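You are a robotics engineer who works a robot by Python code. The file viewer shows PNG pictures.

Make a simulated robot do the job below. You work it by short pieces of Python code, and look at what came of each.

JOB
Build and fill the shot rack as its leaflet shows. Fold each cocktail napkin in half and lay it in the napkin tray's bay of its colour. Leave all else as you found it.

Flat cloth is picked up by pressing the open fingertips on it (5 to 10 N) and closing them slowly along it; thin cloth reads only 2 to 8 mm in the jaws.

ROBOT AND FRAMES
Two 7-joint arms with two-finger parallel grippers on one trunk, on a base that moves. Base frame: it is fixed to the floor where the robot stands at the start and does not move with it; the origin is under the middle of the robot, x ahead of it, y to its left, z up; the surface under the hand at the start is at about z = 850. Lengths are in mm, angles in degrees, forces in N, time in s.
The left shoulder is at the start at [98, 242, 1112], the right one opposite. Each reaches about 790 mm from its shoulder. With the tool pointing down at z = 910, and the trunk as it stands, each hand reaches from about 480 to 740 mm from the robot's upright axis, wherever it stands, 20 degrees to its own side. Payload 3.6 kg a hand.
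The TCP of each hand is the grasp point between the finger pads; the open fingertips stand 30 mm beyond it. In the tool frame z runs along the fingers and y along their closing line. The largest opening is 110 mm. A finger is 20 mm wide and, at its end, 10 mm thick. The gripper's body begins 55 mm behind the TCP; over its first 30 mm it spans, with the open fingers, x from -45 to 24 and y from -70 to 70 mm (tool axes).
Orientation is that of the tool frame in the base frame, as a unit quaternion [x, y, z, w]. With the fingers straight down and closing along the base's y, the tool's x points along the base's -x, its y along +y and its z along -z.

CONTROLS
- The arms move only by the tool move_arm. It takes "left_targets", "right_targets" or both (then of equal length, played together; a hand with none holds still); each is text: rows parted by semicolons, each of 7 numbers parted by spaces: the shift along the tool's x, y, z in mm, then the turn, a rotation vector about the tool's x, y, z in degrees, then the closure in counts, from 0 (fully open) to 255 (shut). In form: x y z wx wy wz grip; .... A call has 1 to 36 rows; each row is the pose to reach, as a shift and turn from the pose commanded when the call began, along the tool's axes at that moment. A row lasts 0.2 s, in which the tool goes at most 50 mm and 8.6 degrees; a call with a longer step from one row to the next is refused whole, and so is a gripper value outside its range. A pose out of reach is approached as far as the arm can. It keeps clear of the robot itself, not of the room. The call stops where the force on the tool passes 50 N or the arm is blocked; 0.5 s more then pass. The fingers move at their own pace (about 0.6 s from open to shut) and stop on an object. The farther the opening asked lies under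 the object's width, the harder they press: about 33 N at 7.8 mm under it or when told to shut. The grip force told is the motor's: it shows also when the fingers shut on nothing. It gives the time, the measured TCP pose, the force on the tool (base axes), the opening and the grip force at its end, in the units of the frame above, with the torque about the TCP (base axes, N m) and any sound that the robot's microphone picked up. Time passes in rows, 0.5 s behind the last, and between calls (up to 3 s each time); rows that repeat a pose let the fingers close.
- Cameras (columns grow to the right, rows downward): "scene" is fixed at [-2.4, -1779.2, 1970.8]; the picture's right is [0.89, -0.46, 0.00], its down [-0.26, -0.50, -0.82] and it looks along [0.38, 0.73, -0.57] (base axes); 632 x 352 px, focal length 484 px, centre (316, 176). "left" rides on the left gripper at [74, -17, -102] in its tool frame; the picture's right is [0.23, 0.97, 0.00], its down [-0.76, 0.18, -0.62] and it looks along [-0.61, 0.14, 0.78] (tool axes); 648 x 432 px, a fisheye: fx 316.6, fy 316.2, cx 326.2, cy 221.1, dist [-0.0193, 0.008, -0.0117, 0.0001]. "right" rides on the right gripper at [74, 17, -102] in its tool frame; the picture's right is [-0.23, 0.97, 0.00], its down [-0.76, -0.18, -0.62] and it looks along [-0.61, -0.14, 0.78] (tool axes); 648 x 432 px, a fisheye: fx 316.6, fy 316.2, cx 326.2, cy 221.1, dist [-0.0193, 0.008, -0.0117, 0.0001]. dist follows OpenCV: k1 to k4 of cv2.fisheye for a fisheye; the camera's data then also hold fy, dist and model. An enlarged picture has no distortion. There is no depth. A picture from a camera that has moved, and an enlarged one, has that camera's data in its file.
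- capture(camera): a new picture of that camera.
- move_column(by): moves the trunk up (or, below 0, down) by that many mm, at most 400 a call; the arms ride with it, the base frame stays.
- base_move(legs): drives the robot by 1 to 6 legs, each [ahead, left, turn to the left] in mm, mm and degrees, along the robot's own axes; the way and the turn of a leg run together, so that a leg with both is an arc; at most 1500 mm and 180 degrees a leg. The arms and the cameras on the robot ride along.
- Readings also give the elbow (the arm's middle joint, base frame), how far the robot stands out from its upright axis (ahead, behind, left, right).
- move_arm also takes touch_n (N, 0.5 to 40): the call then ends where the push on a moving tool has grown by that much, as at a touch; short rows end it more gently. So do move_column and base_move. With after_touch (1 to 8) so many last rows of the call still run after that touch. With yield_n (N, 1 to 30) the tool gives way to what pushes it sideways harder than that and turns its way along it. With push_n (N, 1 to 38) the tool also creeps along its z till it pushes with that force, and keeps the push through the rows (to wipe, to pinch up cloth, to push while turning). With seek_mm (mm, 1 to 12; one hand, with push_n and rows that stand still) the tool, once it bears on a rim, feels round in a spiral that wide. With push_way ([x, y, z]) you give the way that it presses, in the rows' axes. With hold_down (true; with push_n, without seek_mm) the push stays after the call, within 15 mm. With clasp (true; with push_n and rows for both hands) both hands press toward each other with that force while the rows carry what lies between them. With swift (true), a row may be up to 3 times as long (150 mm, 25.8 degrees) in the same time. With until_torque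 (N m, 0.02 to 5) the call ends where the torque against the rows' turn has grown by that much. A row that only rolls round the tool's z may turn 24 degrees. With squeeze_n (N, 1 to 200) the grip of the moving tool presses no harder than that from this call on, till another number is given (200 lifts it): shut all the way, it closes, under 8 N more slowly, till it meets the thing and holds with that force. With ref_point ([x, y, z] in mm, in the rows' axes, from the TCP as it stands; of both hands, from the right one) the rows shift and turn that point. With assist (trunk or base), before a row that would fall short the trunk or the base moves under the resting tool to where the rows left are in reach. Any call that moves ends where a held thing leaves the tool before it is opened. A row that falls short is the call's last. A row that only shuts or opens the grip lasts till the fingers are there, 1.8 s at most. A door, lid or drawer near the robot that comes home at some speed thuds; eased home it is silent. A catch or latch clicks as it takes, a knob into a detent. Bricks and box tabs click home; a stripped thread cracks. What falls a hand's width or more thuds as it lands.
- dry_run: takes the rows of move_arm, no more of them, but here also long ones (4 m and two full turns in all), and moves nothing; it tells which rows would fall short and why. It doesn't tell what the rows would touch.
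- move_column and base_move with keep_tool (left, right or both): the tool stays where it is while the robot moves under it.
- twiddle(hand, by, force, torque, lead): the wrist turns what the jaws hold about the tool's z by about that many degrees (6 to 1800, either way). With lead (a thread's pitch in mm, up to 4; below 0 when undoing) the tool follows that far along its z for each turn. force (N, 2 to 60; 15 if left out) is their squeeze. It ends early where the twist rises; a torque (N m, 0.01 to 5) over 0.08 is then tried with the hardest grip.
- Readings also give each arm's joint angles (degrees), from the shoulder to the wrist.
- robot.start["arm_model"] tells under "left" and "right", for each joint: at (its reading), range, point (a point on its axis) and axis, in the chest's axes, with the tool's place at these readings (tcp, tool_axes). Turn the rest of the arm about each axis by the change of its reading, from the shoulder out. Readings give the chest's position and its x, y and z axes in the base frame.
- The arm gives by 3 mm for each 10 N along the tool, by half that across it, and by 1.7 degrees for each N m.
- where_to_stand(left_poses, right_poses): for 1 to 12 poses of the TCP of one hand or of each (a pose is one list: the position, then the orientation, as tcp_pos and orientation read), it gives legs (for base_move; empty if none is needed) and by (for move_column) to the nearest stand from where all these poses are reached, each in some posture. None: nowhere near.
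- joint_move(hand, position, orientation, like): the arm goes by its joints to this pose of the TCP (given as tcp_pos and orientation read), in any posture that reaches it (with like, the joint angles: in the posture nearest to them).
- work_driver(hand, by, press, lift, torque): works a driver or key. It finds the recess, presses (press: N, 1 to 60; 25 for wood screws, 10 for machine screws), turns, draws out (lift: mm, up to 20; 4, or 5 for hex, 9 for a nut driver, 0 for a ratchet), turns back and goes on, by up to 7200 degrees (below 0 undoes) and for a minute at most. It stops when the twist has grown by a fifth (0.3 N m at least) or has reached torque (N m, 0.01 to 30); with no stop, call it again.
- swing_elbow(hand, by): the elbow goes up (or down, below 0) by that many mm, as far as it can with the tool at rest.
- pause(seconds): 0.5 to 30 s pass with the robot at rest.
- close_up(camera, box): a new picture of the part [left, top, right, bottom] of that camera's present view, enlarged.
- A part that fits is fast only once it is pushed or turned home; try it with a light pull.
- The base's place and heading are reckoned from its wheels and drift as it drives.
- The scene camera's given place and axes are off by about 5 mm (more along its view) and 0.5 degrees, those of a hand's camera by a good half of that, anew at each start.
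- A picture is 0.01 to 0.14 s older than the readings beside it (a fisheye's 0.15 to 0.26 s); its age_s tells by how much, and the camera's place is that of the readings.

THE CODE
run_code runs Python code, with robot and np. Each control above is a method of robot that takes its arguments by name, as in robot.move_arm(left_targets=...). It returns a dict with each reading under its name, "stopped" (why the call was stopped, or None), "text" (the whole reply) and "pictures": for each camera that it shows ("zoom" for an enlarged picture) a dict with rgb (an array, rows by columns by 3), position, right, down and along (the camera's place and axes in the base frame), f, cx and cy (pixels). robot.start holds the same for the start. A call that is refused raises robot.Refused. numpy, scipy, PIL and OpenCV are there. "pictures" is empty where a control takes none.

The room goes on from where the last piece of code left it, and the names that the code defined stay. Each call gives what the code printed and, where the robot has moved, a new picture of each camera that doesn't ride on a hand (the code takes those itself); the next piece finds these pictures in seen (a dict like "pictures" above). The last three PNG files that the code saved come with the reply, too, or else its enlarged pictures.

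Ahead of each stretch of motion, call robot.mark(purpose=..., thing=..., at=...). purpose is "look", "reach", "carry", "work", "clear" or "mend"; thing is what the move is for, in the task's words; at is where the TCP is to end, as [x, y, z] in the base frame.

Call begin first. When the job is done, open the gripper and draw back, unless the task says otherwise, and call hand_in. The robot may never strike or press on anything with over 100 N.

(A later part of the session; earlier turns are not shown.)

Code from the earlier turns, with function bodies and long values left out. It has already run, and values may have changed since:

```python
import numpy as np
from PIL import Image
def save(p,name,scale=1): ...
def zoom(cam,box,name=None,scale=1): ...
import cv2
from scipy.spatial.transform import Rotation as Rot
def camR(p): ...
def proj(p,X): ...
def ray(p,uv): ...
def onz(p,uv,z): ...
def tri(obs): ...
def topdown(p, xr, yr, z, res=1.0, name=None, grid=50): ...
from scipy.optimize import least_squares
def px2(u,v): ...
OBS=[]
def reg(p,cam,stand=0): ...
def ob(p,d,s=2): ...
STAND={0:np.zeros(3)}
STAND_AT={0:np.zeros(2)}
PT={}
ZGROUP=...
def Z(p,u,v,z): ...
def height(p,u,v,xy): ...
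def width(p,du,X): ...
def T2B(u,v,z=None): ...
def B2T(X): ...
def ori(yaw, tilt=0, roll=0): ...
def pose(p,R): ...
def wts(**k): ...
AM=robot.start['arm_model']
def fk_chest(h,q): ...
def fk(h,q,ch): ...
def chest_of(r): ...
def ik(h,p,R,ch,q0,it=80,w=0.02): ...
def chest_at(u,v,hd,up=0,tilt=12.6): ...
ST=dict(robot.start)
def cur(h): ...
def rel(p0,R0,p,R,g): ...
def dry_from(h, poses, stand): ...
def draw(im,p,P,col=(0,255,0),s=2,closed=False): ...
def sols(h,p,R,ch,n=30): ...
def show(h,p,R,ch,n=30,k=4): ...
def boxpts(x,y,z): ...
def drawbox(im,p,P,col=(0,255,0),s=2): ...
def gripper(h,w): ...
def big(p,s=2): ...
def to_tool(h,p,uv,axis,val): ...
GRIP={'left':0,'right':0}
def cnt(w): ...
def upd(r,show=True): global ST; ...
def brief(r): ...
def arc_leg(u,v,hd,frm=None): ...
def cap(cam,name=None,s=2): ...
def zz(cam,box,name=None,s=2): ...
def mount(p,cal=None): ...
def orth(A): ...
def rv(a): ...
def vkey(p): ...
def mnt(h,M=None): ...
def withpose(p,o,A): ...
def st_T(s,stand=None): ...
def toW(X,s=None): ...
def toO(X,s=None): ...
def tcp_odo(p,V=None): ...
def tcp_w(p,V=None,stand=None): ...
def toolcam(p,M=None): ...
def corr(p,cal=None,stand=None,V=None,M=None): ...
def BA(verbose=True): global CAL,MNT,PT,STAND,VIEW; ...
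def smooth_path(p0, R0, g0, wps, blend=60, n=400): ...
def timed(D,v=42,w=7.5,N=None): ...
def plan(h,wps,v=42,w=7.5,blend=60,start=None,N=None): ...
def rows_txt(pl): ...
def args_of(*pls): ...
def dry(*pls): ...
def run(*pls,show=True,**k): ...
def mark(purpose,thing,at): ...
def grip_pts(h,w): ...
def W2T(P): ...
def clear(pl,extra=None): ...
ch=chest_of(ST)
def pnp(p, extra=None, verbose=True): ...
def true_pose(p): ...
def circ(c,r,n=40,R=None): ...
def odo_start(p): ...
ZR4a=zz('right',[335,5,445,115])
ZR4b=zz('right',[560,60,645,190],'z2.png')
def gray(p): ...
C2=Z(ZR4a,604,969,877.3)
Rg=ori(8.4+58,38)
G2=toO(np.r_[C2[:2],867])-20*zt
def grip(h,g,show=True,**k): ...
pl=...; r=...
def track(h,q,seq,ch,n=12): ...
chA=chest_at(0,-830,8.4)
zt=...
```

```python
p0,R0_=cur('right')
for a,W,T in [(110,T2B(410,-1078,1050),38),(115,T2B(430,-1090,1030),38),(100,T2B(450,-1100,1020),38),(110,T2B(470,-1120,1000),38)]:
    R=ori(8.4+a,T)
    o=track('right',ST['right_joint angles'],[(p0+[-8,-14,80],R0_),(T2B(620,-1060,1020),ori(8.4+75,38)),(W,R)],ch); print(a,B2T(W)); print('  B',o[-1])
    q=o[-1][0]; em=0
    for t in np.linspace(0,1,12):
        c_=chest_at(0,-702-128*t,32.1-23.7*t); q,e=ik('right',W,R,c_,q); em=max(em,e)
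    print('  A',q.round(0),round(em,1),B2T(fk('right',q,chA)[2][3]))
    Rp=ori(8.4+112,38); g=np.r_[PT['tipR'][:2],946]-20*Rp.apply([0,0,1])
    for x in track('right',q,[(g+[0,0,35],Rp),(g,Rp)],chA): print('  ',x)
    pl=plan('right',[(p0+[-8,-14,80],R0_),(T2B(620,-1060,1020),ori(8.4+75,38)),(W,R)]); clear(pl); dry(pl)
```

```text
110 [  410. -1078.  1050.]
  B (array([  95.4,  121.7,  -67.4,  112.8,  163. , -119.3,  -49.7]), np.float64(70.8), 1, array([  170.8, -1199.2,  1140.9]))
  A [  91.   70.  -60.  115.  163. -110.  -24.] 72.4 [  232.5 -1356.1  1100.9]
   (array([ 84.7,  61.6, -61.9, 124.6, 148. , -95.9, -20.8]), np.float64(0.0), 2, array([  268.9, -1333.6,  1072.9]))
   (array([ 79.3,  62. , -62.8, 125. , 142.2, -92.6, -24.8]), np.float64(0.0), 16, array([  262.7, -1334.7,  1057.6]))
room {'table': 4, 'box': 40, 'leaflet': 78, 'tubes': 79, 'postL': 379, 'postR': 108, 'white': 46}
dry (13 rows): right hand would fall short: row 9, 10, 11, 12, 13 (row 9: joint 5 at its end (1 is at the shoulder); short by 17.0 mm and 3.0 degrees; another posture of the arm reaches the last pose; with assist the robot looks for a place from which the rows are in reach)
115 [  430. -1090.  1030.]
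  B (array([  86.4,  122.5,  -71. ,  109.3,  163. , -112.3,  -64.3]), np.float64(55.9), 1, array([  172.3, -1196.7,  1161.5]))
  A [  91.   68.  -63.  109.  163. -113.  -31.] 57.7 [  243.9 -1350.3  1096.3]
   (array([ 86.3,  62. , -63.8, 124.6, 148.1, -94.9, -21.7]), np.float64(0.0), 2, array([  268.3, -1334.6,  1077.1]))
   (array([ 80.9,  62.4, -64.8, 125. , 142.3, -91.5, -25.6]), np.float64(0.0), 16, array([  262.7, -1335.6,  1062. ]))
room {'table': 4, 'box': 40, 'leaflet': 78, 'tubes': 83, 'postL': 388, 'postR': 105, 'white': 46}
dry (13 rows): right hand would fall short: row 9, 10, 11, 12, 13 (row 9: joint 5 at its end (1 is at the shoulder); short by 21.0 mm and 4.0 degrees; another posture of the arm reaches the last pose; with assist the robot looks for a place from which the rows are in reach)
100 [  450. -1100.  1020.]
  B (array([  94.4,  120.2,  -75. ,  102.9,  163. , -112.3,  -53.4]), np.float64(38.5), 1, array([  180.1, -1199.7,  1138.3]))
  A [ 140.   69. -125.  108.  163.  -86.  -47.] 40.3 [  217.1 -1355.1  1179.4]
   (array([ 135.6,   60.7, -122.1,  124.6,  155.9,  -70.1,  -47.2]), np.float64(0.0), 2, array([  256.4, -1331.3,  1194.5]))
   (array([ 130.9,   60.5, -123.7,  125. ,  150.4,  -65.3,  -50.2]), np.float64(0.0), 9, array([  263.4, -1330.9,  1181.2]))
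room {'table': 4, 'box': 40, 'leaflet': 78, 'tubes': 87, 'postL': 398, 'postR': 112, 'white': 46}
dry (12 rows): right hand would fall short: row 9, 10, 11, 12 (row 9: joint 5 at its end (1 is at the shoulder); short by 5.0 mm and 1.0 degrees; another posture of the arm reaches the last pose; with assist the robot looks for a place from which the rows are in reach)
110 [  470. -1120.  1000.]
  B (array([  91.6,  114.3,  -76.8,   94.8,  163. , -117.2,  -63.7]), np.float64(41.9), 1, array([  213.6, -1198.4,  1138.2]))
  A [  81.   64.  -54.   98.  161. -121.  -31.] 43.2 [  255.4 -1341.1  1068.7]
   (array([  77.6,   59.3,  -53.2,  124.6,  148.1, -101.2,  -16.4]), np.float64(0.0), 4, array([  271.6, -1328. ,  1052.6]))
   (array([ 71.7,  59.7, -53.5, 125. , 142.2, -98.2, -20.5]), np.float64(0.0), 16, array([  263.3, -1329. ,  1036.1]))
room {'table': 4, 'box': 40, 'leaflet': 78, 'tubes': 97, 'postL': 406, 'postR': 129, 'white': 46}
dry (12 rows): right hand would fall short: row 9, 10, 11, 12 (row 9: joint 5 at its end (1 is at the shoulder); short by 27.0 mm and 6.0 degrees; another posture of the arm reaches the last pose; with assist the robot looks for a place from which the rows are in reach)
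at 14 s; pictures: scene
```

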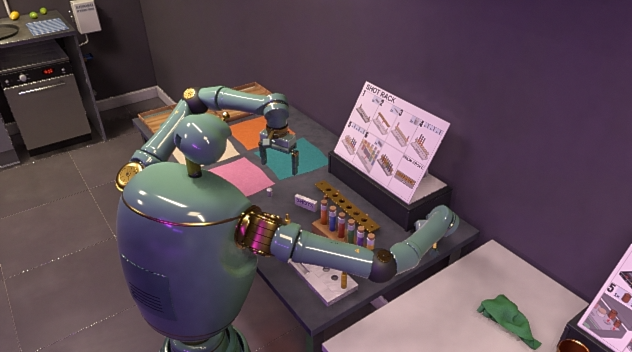

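```python
for a,W,T in [(75,T2B(450,-1105,975),38),(85,T2B(440,-1100,965),38),(90,T2B(450,-1100,960),38),(70,T2B(450,-1100,990),38)]:
    R=ori(8.4+a,T); wps=[(p0+[-8,-14,60],R0_),(T2B(620,-1070,970),ori(8.4+66,38)),(W,R)]
    o=track('right',ST['right_joint angles'],wps,ch); print(a,B2T(W)); print('  B',o[-1])
    q=o[-1][0]; em=0
    for t in np.linspace(0,1,12):
        c_=chest_at(0,-702-128*t,32.1-23.7*t); q,e=ik('right',W,R,c_,q); em=max(em,e)
    print('  A',q.round(0),round(em,1),B2T(fk('right',q,chA)[2][3]))
    Rp=ori(8.4+105,38); g=np.r_[PT['tipR'][:2],946]-20*Rp.apply([0,0,1])
    for x in track('right',q,[(g+[0,0,30],Rp),(g,Rp)],chA): print('  ',x)
    pl=plan('right',wps); clear(pl); dry(pl)
```

```text
75 [  450. -1105.   975.]
  B (array([ 83.6, 130. , -82.9, 106.6, 163. , -85.7, -59.7]), np.float64(0.0), 1, array([  135.7, -1190.8,  1173.4]))
  A [ 81.  81. -63. 120. 135. -77. -18.] 0.0 [  178.3 -1374.9  1095.5]
   (array([ 85.7,  64.8, -64.3, 127.9, 142.8, -88.8, -18.1]), np.float64(0.0), 16, array([  255.1, -1342.7,  1079. ]))
   (array([ 81.1,  65.2, -65.4, 128.2, 137.7, -85.6, -21.5]), np.float64(0.0), 16, array([  250.4, -1343.6,  1067. ]))
room {'table': 4, 'box': 40, 'leaflet': 83, 'tubes': 94, 'postL': 399, 'postR': 104, 'white': 46}
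dry (11 rows): every row is in reach
85 [  440. -1100.   965.]
  B (array([ 90.4, 127.5, -86. , 105.4, 163. , -95.9, -60.4]), np.float64(0.0), 1, array([  143.2, -1195.8,  1149.2]))
  A [ 92.  79. -78. 118. 141. -79. -29.] 0.0 [  186.6 -1373.   1102.8]
   (array([ 96.5,  66.4, -77. , 127.9, 143.5, -83.1, -22.8]), np.float64(0.0), 16, array([  252.4, -1346.1,  1103.1]))
   (array([ 92.3,  66.7, -78.4, 128.2, 138.4, -79.7, -26. ]), np.float64(0.0), 16, array([  250.1, -1346.7,  1091.5]))
room {'table': 4, 'box': 40, 'leaflet': 83, 'tubes': 91, 'postL': 393, 'postR': 92, 'white': 46}
dry (11 rows): every row is in reach
90 [  450. -1100.   960.]
  B (array([  95.8,  123.5,  -88.1,  102.1,  163. , -102.7,  -58.9]), np.float64(0.0), 1, array([  161.8, -1199.5,  1130.4]))
  A [100.  76. -87. 114. 144. -81. -36.] 0.0 [  203.1 -1368.   1108.6]
   (array([104.1,  66.9, -85.6, 127.9, 144.1, -79.6, -25.8]), np.float64(0.0), 16, array([  250.9, -1347. ,  1118.5]))
   (array([100. ,  67.1, -87.2, 128.2, 139. , -76.1, -28.8]), np.float64(0.0), 16, array([  250. , -1347.5,  1107.1]))
room {'table': 4, 'box': 40, 'leaflet': 83, 'tubes': 91, 'postL': 395, 'postR': 96, 'white': 46}
dry (11 rows): every row is in reach
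70 [  450. -1100.   990.]
  B (array([ 81.1, 132.6, -80.1, 109.5, 163. , -81.6, -56.4]), np.float64(0.0), 1, array([  125.3, -1186.1,  1186.2]))
  A [ 74.  80. -54. 123. 132. -78.  -9.] 0.0 [  177.1 -1374.9  1091.4]
   (array([ 78.9,  63.2, -56.3, 127.9, 142.7, -93. , -14.8]), np.float64(0.0), 16, array([  257.1, -1338.9,  1062.1]))
   (array([ 74.1,  63.5, -57.1, 128.2, 137.5, -90. , -18.3]), np.float64(0.0), 16, array([  250.8, -1339.9,  1049.5]))
room {'table': 4, 'box': 40, 'leaflet': 83, 'tubes': 92, 'postL': 396, 'postR': 104, 'white': 46}
dry (11 rows): every row is in reach
at 14 s; pictures: scene
```

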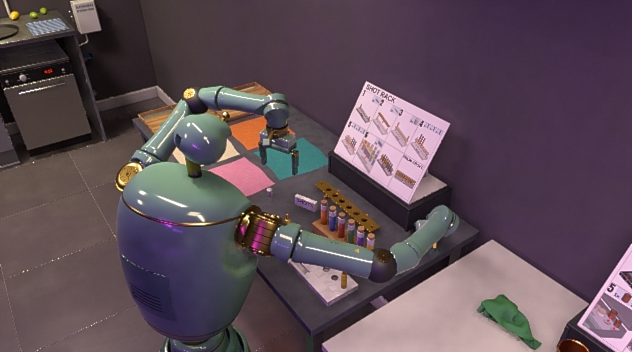

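```python
W=T2B(570,-1090,970); wps=[(p0+[-10,-16,55],R0_),(W,ori(8.4+70,38))]
print(track('right',ST['right_joint angles'],wps,ch)[-1])
pl=plan('right',wps); clear(pl)
if dry(pl):
    mark('carry','far cap of the shot rack',W)
    r=run(pl); print('elbow',B2T(r['right_elbow']))
    if r['stopped'] is None and r['right_grip_width']>17:
        leg=arc_leg(0,-828,8.4); print(leg)
        r=upd(robot.base_move(legs=[leg],keep_tool='right')); print(r['robot x, y, heading'],B2T(r['robot x, y, heading'][:2]),r['chest position'])
        CURST=2; STAND[2]=STAND[1].copy(); STAND_AT[2]=np.array(r['robot x, y, heading'][:2])
        L2=cap('left','l.png'); R6=cap('right','r.png')
```

```text
(array([ 66.4, 111.5, -68.1,  90. , 163. , -78.1, -56.7]), np.float64(0.0), 1, array([  245.8, -1188.6,  1173.5]))
room {'table': 4, 'box': 40, 'leaflet': 85, 'tubes': 97, 'postL': 403, 'postR': 172, 'white': 46}
dry (8 rows): every row is in reach
t 15.9 stopped None
 left T[ 399.5 -609.6 1117.7] yaw 24.0 tilt -0.1 roll 0.0 F[ 0.  -0.1 -0.4] w 109.9 gf 0.0 q [ 136    0  -90   85  -94  113 -131]
 right T[  569.8 -1091.7   969. ] yaw 70.1 tilt 38.3 roll 0.2 F[ 0.1  0.3 -0.4] w 20.8 gf 32.8 q [ 67 112 -69  90 164 -79 -57]
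 right joints allow a turn about the tool's z of: [230.0, -130.0]
elbow [  245.4 -1186.5  1172.8]
[-24.14628342752999, -124.97839044074983, -23.700000000000003]
t 20.0 stopped None
 left T[ 406.4 -907.1 1118.5] yaw 0.2 tilt -0.1 roll 0.0 F[ 0.3  0.  -0.4] w 109.9 gf 0.1 q [ 136    0  -90   85  -94  113 -131]
 right T[  569.7 -1092.8   968.3] yaw 69.8 tilt 38.0 roll 0.3 F[-0.5 -0.6 -0.3] w 20.8 gf 32.7 q [ 77  57 -53  95 127 -90 -12]
[121.9, -820.9, 8.6] [   0.7 -829.9] [200.7, -812.2, 1116.8]
at 20 s; pictures: scene, l.png, r.png
```

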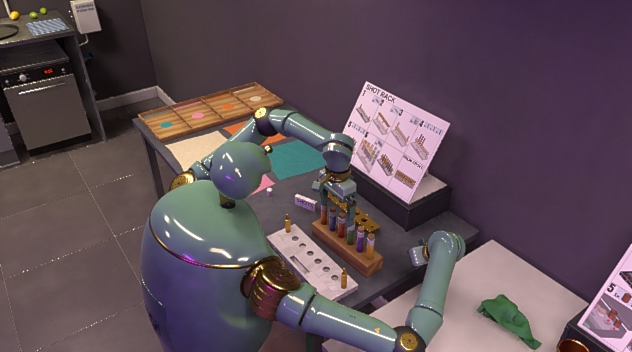

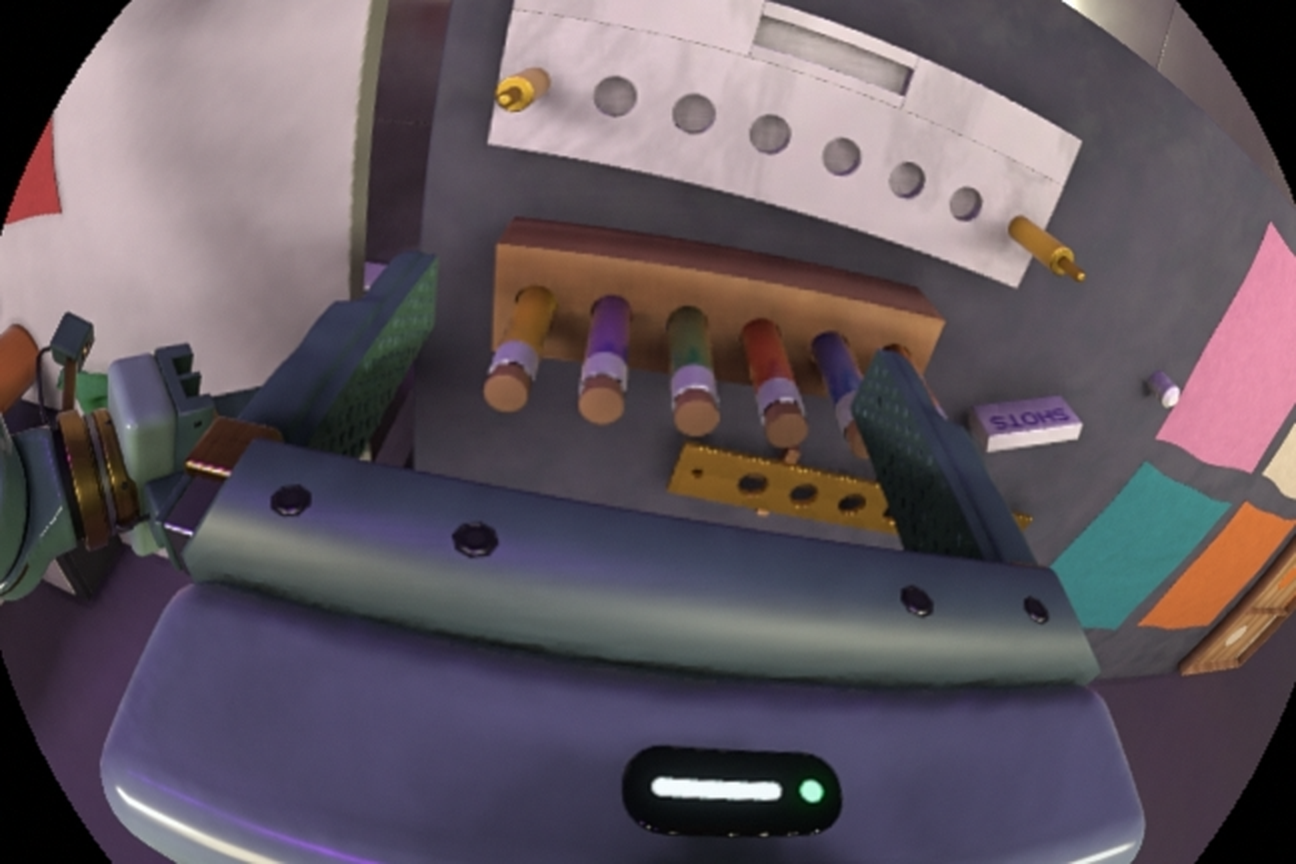

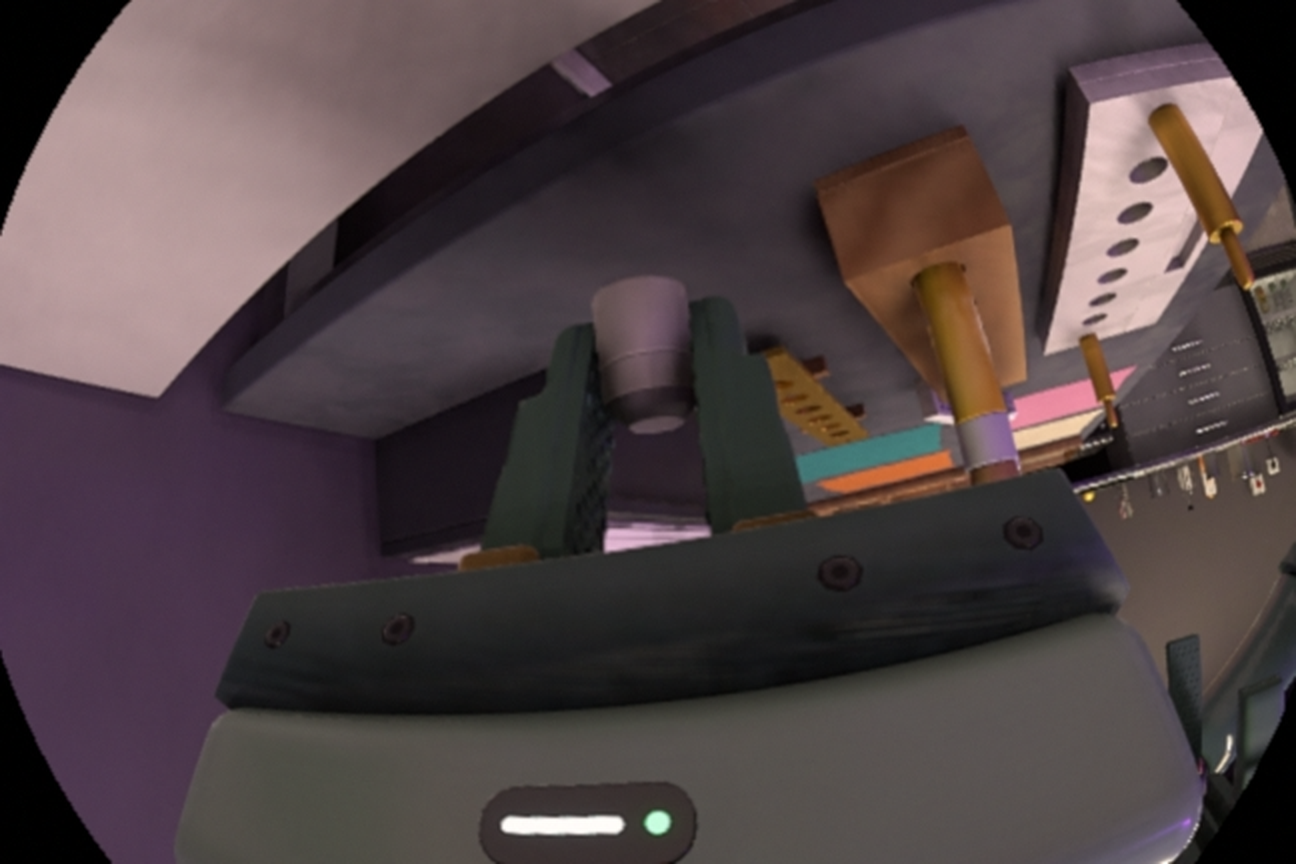

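```python
ZL2a=zz('left',[230,0,420,150],'z1.png'); ZL2b=zz('left',[410,20,590,170],'z2.png'); ZL2c=zz('left',[230,130,460,280],'z3.png')
ZR6a=zz('right',[500,20,640,220]); ZR6c=zz('right',[265,120,385,240])
```

```text
at 20 s; pictures: z1.png, z2.png, z3.png
```

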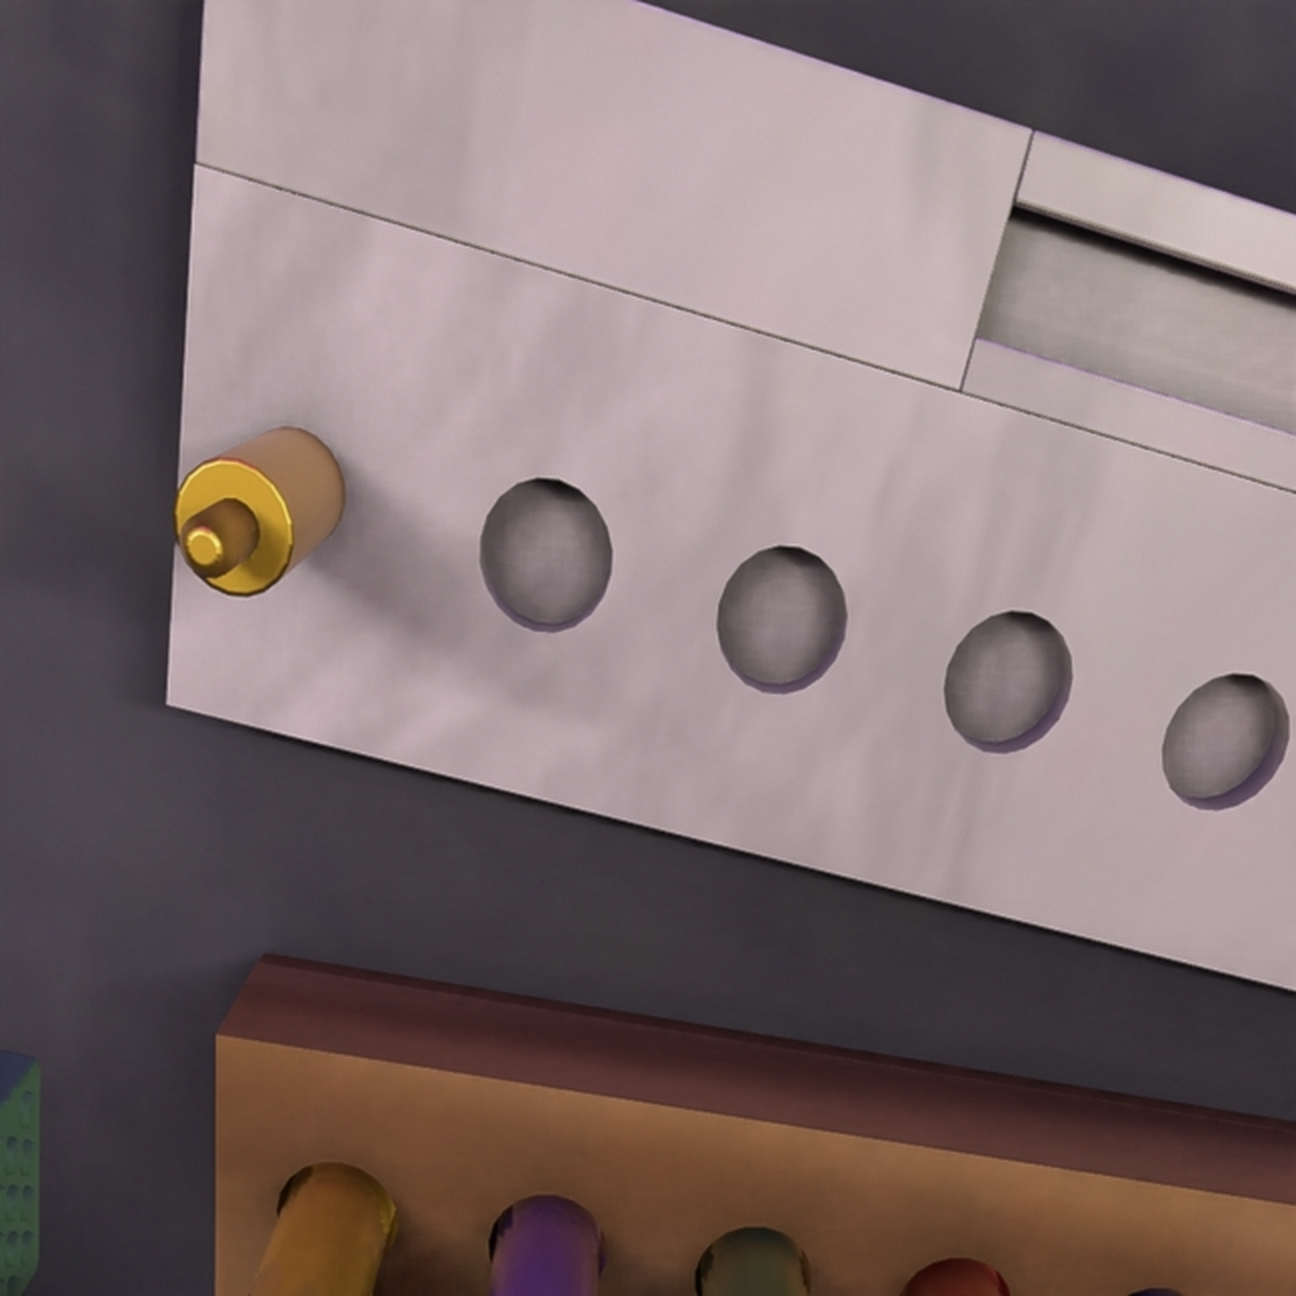

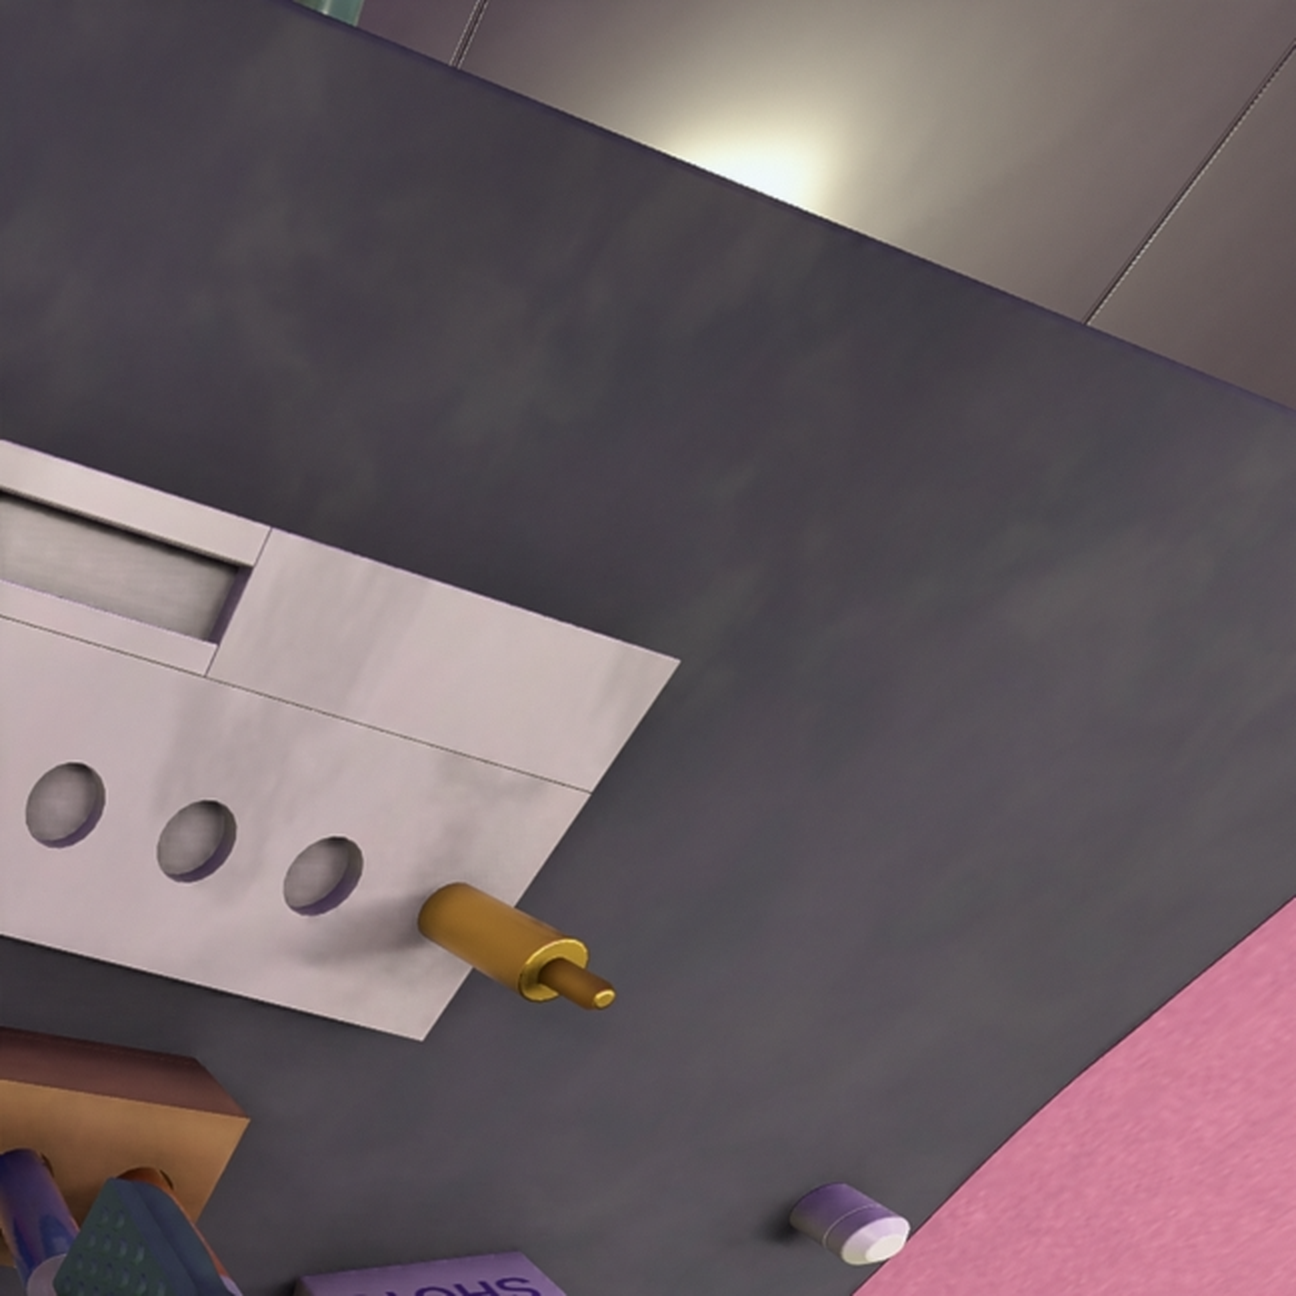

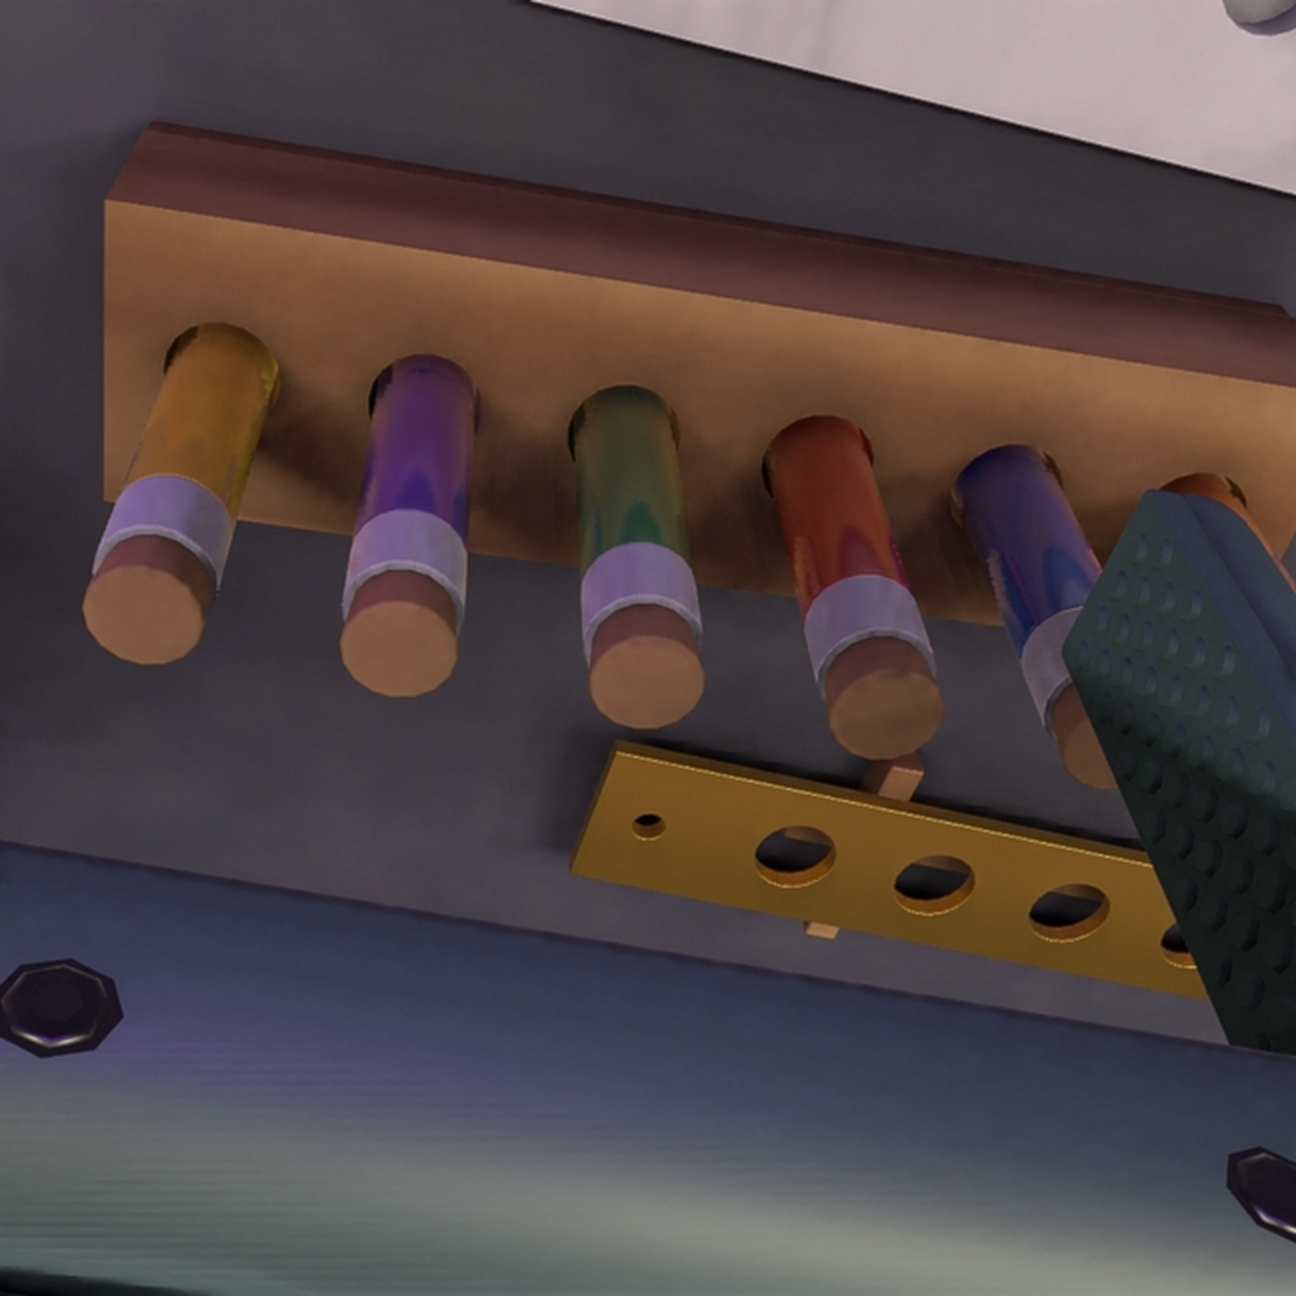

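```python
ob(ZL2a,dict(tipR=(203.5,547),bFR=(166,704),h6=(546,555),h5=(782,619.5),h4=(1008.5,682),h3=(1226,742),sNR=(1015,202),sFR=(977,337),kNR=(216,1035)))
ob(ZL2b,dict(tipL=(604,998),bFL=(423,1041),bNL=(681,660),h2=(196.5,841),h1=(323,876),sNL=(253,567),sFL=(221,645),kNL=(250,1119),cap1=(886,1246)))
ob(ZL2c,dict(cY=(144,614),cP=(399.5,647.5),cG=(646.5,681),cR=(886,714),plR=(649,827),p6=(795,857),p5=(934,885)))
ob(R6,dict(bFR=(1088,102),bFL=(1045,356),kNR=(1011,224)))
BA()
for k in ('tipL','tipR','h1','h6','plL','plR','cap1','cO','cY'): print(k,B2T(PT[k]),B2T(toO(PT[k])))
PC=(PT['plL']+PT['plR'])/2; d=PT['plL']-PT['plR']; yawP=np.degrees(np.arctan2(d[1],d[0])); print(B2T(PC),yawP)
def yawO(y): return y-STAND[CURST][2]
Rp=ori(yawO(yawP)); H=toO(PC)+[0,0,75]
pl=plan('left',[(T2B(570,-740,1075),ori(65),40),(H+[0,0,50],Rp,cnt(76)),(H,Rp)],start=None); clear(pl)
if dry(pl):
    mark('reach','top plate of the shot rack',toO(PC)+[0,0,15])
    r=run(pl); L3=cap('left','l.png')
```

```text
{'scene': array([-0.1 ,  4.1 , -2.01, -0.17, -0.5 ,  0.13]), 'left': array([-0.5 ,  3.39, -0.52,  0.02, -0.01, -0.06]), 'right': array([ 0.29, -1.51, -0.82, -0.01, -0.03, -0.05])} 
mount {'left': array([-2.96, -0.99, -1.72,  0.06, -0.01, -0.04]), 'right': array([-0.64,  0.61,  0.79,  0.1 ,  0.1 , -0.04])} 9.535101498343687 
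 {0: array([0., 0., 0.]), 1: array([-1.2 , -3.84,  0.11]), 2: array([-0.51, -3.81, -0.05])} cost 74.5
[array([-0.04,  0.07, -0.11, -0.06, -0.04, -0.12]), array([ 0.2 ,  0.02, -0.51, -0.  , -0.04,  0.06]), array([-0.14,  0.05,  0.08,  0.05,  0.02,  0.03]), array([ 0.83, -0.51, -0.27, -0.02,  0.01,  0.04])]
[(1.5, 'scene', 'sNL'), (1.5, 'scene', 'cO'), (1.3, 'right', 'orNR'), (1.2, 'scene', 'sNR'), (1.2, 'scene', 'sFR'), (1.2, 'scene', 'bNL'), (1.2, 'left', 'sFL'), (1.1, 'left', 'cO')]
tipL [ 381.1 -673.5  943.7] [ 382.1 -669.5  943.7]
tipR [ 381.2 -983.9  943.8] [ 382.4 -979.9  943.8]
h1 [ 381.  -718.8  867. ] [ 381.9 -714.8  867. ]
h6 [ 381.1 -939.   866.9] [ 382.2 -935.   866.9]
plL [ 640.6 -513.8  867.1] [ 641.4 -509.5  867.1]
plR [ 631.6 -823.9  867. ] [ 632.7 -819.6  867. ]
cap1 [ 450.4 -434.8  877.5] [ 451.1 -430.7  877.5]
cO [ 487.1 -737.9  988.4] [ 488.1 -733.8  988.4]
cY [ 503.1 -957.6  988.8] [ 504.3 -953.5  988.8]
[ 636.1 -668.8  867.1] 96.74480855409493
room {'table': 64, 'box': 32, 'leaflet': 48, 'tubes': 42, 'postL': 159, 'postR': 143, 'white': 266}
dry (15 rows): every row is in reach
t 23.5 stopped None
 left T[ 637.8 -664.6  941.2] yaw 88.6 tilt -0.1 roll 0.1 F[ 0.2 -0.2  0.2] w 76.5 gf 0.1 q [ 113   21 -107   62 -106  100  -83]
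 right T[  570.  -1092.8   968.2] yaw 69.8 tilt 38.0 roll 0.3 F[-0.8  0.  -0.9] w 20.8 gf 33.3 q [ 77  57 -53  95 127 -90 -12]
 left joints allow a turn about the tool's z of: [90.0, -270.0]
at 23 s; pictures: scene, l.png
```

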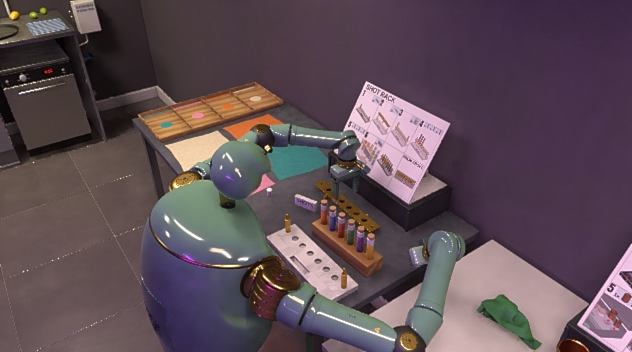

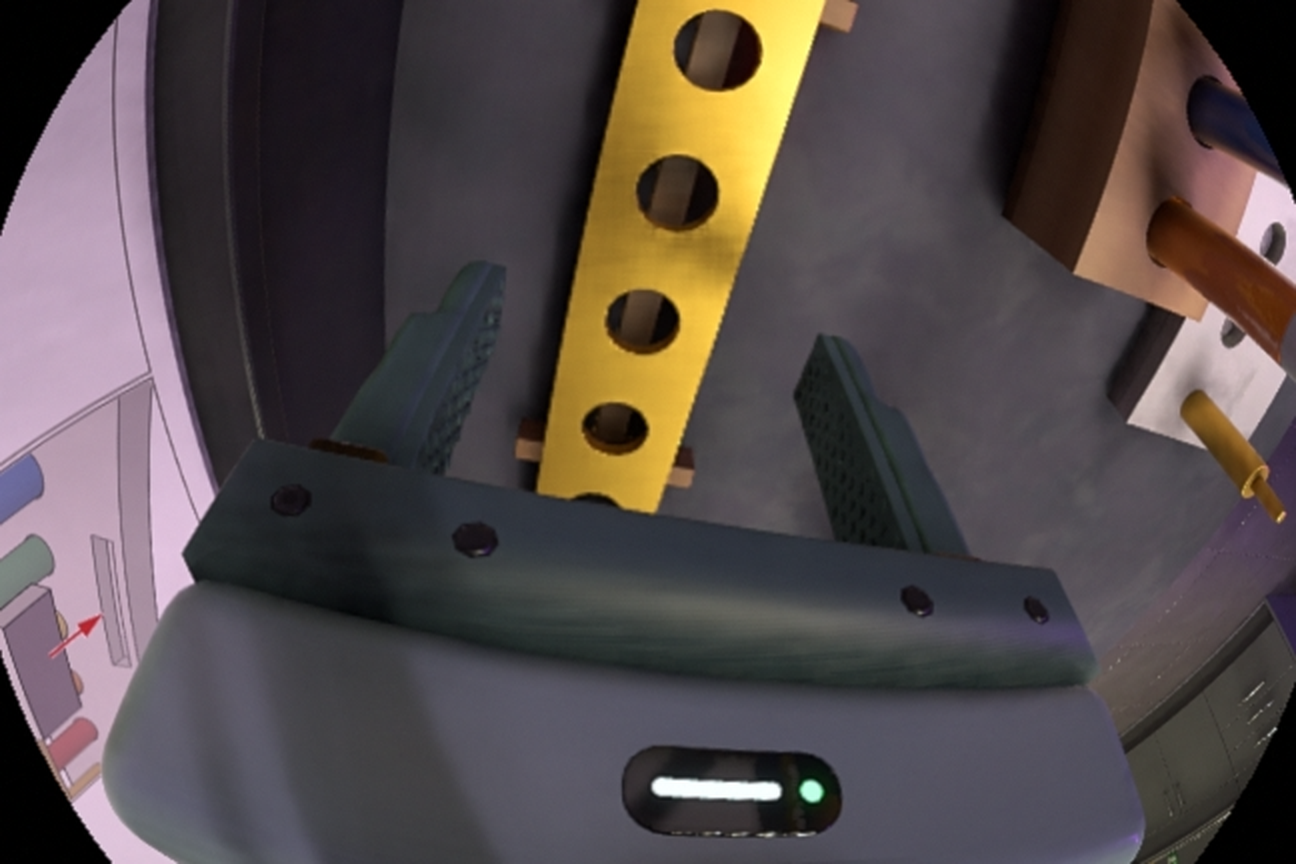

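```python
from scipy.ndimage import map_coordinates
def sample(p,uv):
    im=p.get('_f')
    if im is None: im=p['_f']=cv2.GaussianBlur(np.asarray(p['rgb']).astype(np.float32),(0,0),0.7)
    return np.stack([map_coordinates(im[...,k],[uv[...,1],uv[...,0]],order=1,mode='nearest') for k in range(3)],-1)
def fit_circle(p,c,r,dl=2.5,q=None,Rn=None,fixr=False,arc=None):
    q=corr(p) if q is None else q; c=np.array(c,float); B=np.eye(3) if Rn is None else Rn
    a=np.linspace(0,2*np.pi,72,endpoint=False) if arc is None else np.radians(np.linspace(*arc,48)); e=np.c_[np.cos(a),np.sin(a)]
    for it,d in enumerate((dl,dl*0.5,min(dl*0.3,0.8))):
        s=np.linspace(-d,d,61); P=c+(e[:,None,:]*(r+s)[None,:,None])@B[:,:2].T
        uv=proj(q,P); V=sample(p,uv); g=np.linalg.norm(np.gradient(np.sqrt(V+8),axis=1),axis=2)
        ok=(uv[:,30,0]>3)&(uv[:,30,0]<p['rgb'].shape[1]-4)&(uv[:,30,1]>3)&(uv[:,30,1]<p['rgb'].shape[0]-4)
        k=g.argmax(1); ok&=(k>0)&(k<60); pts=e*(r+s[k])[:,None]; pts=pts[ok]
        if len(pts)<12: return None
        f=least_squares(lambda x:np.r_[np.linalg.norm(pts-x[:2],axis=1)-x[2],(x[2]-r)*(30 if fixr else 0.05)],[0,0,r],loss='cauchy',f_scale=0.15)
        c=c+B[:,:2]@f.x[:2]; r=f.x[2]; inl=np.mean(abs(f.fun[:-1])<0.3)*ok.mean()
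    return c,r,inl
def autoob(p,items,dl=2.5,im=None,add=True):
    for n,r in items:
        o=fit_circle(p,PT[n],r,dl)
        if o is None: print(n,'none'); continue
        print(n,'d',W2T(o[0]-PT[n])[:2],'r %.2f inl %.2f'%(o[1],o[2]))
        if im is not None: draw(im,p,circ(o[0],o[1]))
        if add and o[2]>0.45: OBS.append((p,n,proj(corr(p),o[0])))
for i in (3,4): PT['p%d'%i]=PT['plL']+(PT['plR']-PT['plL'])*(45+44*(i-1))/310
ZGROUP['pl']+=['p3','p4']
ZL3a=zz('left',[250,0,430,240]); ZL3b=zz('left',[490,80,647,270],'z2.png')
im=big(ZL3a); autoob(ZL3a,[('p2',11.9),('p3',11.9),('p4',11.9),('p5',11.9)],im=im); Image.fromarray(im).save('z1.png')
```

```text
p2 d [ 0.7 -1.2] r 11.73 inl 0.97
p3 d [ 0.3 -1.1] r 11.81 inl 0.99
p4 d [ 0.2 -0.9] r 11.85 inl 0.96
p5 d [ 0.4 -0.3] r 11.90 inl 1.00
at 23 s; pictures: z2.png, z1.png
```

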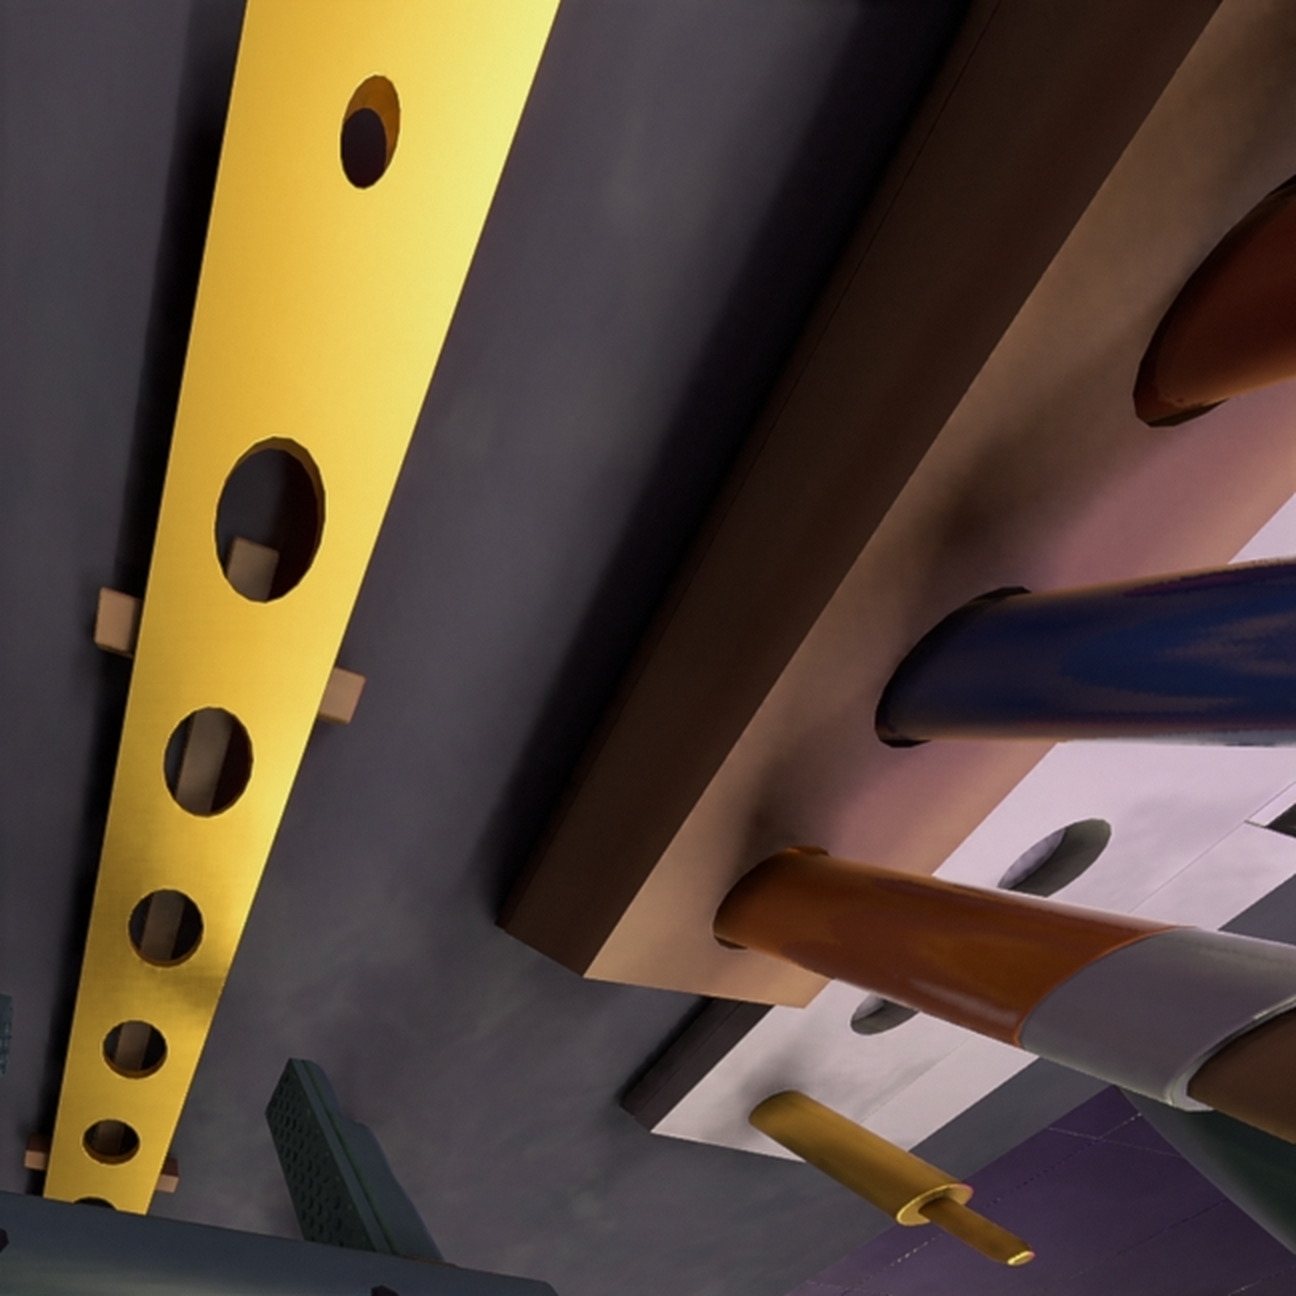

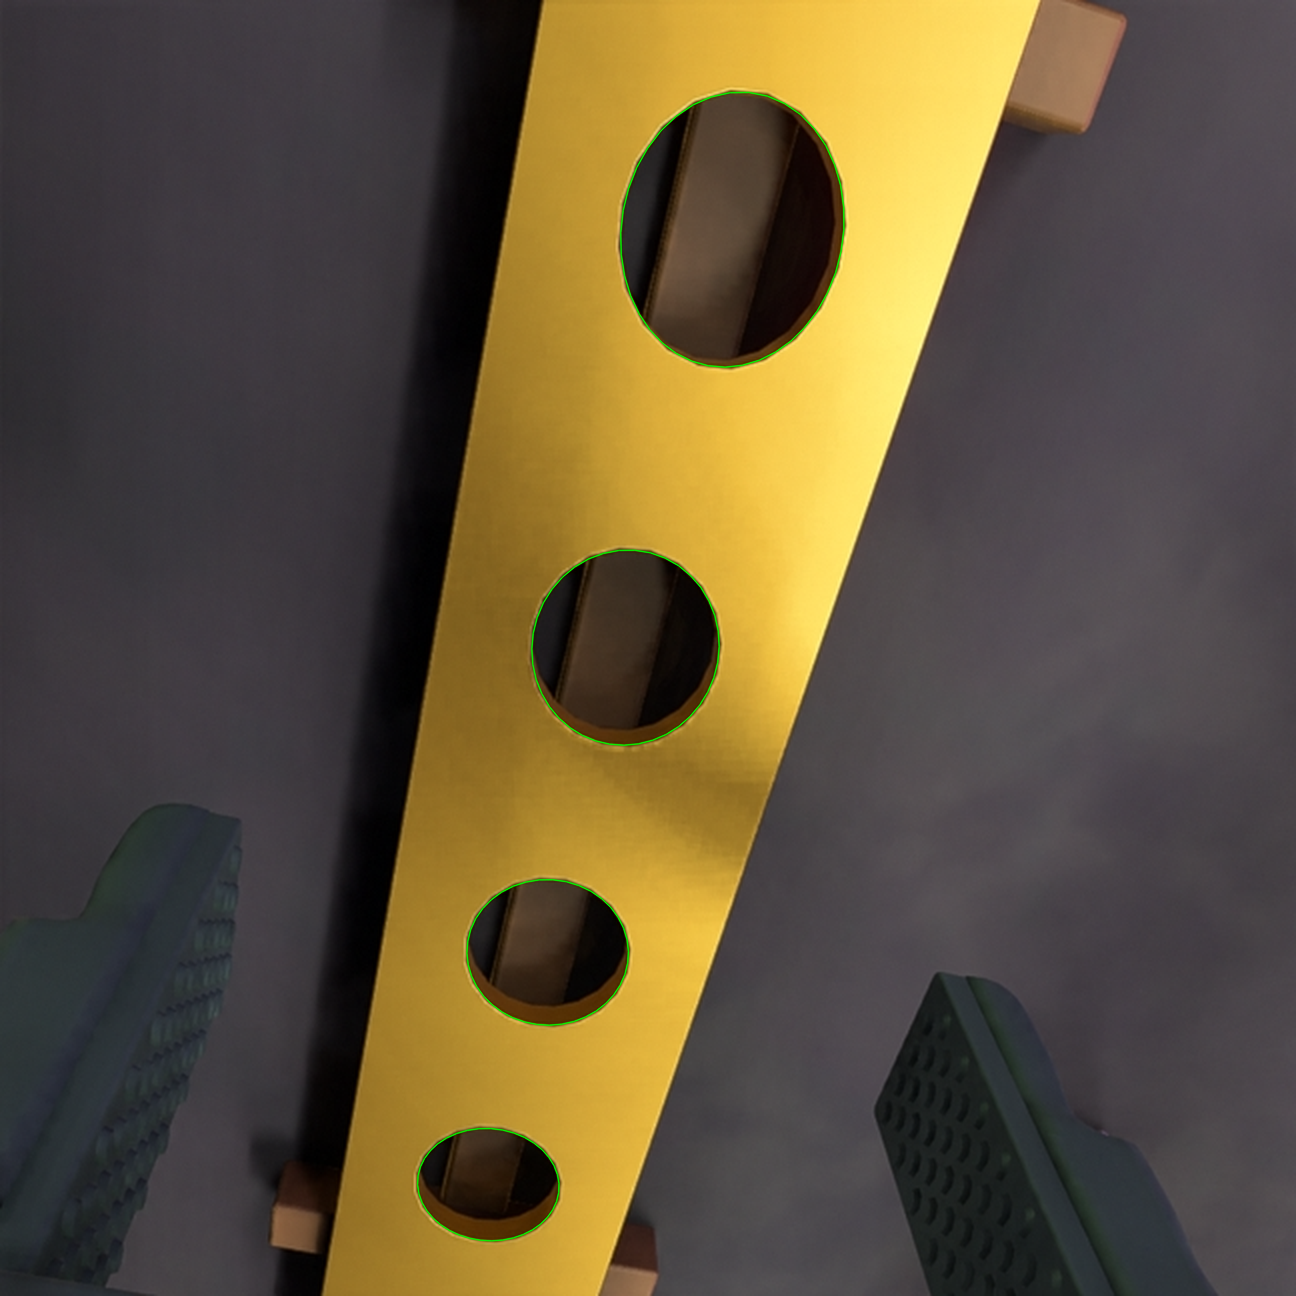

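```python
autoob(ZL3b,[('plR',4.7),('p6',11.9)])
ob(ZL3b,dict(tipL=(1020,1256),bFL=(651,1133),kNL=(803,1007)))
pnp(ZL3a)
G=toO(np.r_[PC[:2],882.5])
pl=plan('left',[(G,Rp,cnt(66))],v=25,start=odo_start(ZL3a)); clear(pl)
pl['rows']+=[(G,Rp,255)]
r=run(pl); L4=cap('left','l.png')
```

```text
plR d [-0.  -0.4] r 4.74 inl 1.00
p6 d [ 0.7 -0.2] r 11.69 inl 0.96
view [-0.27  0.42  0.82  0.05  0.07 -0.  ] [('p2', 1.1), ('p3', 0.4), ('p4', 0.8), ('p5', 1.6), ('plR', 1.4), ('p6', 0.9), ('tipL', 1.0), ('bFL', 1.0), ('kNL', 0.6)]
room {'table': 4, 'box': 28, 'leaflet': 47, 'tubes': 73, 'postL': 189, 'postR': 320, 'white': 350}
t 25.6 stopped None
 left T[ 635.6 -665.9  883. ] yaw 88.1 tilt 0.2 roll -0.2 F[ 0.8 -0.2 -0.5] w 48.0 gf 33.2 q [ 107   21 -107   63 -107   94  -80]
 right T[  570.  -1093.    967.9] yaw 69.6 tilt 38.0 roll 0.3 F[ 0.2 -0.1 -0.1] w 20.8 gf 33.1 q [ 77  57 -53  95 127 -90 -12]
 left joints allow a turn about the tool's z of: [90.0, -260.0]
at 26 s; pictures: scene, l.png
```

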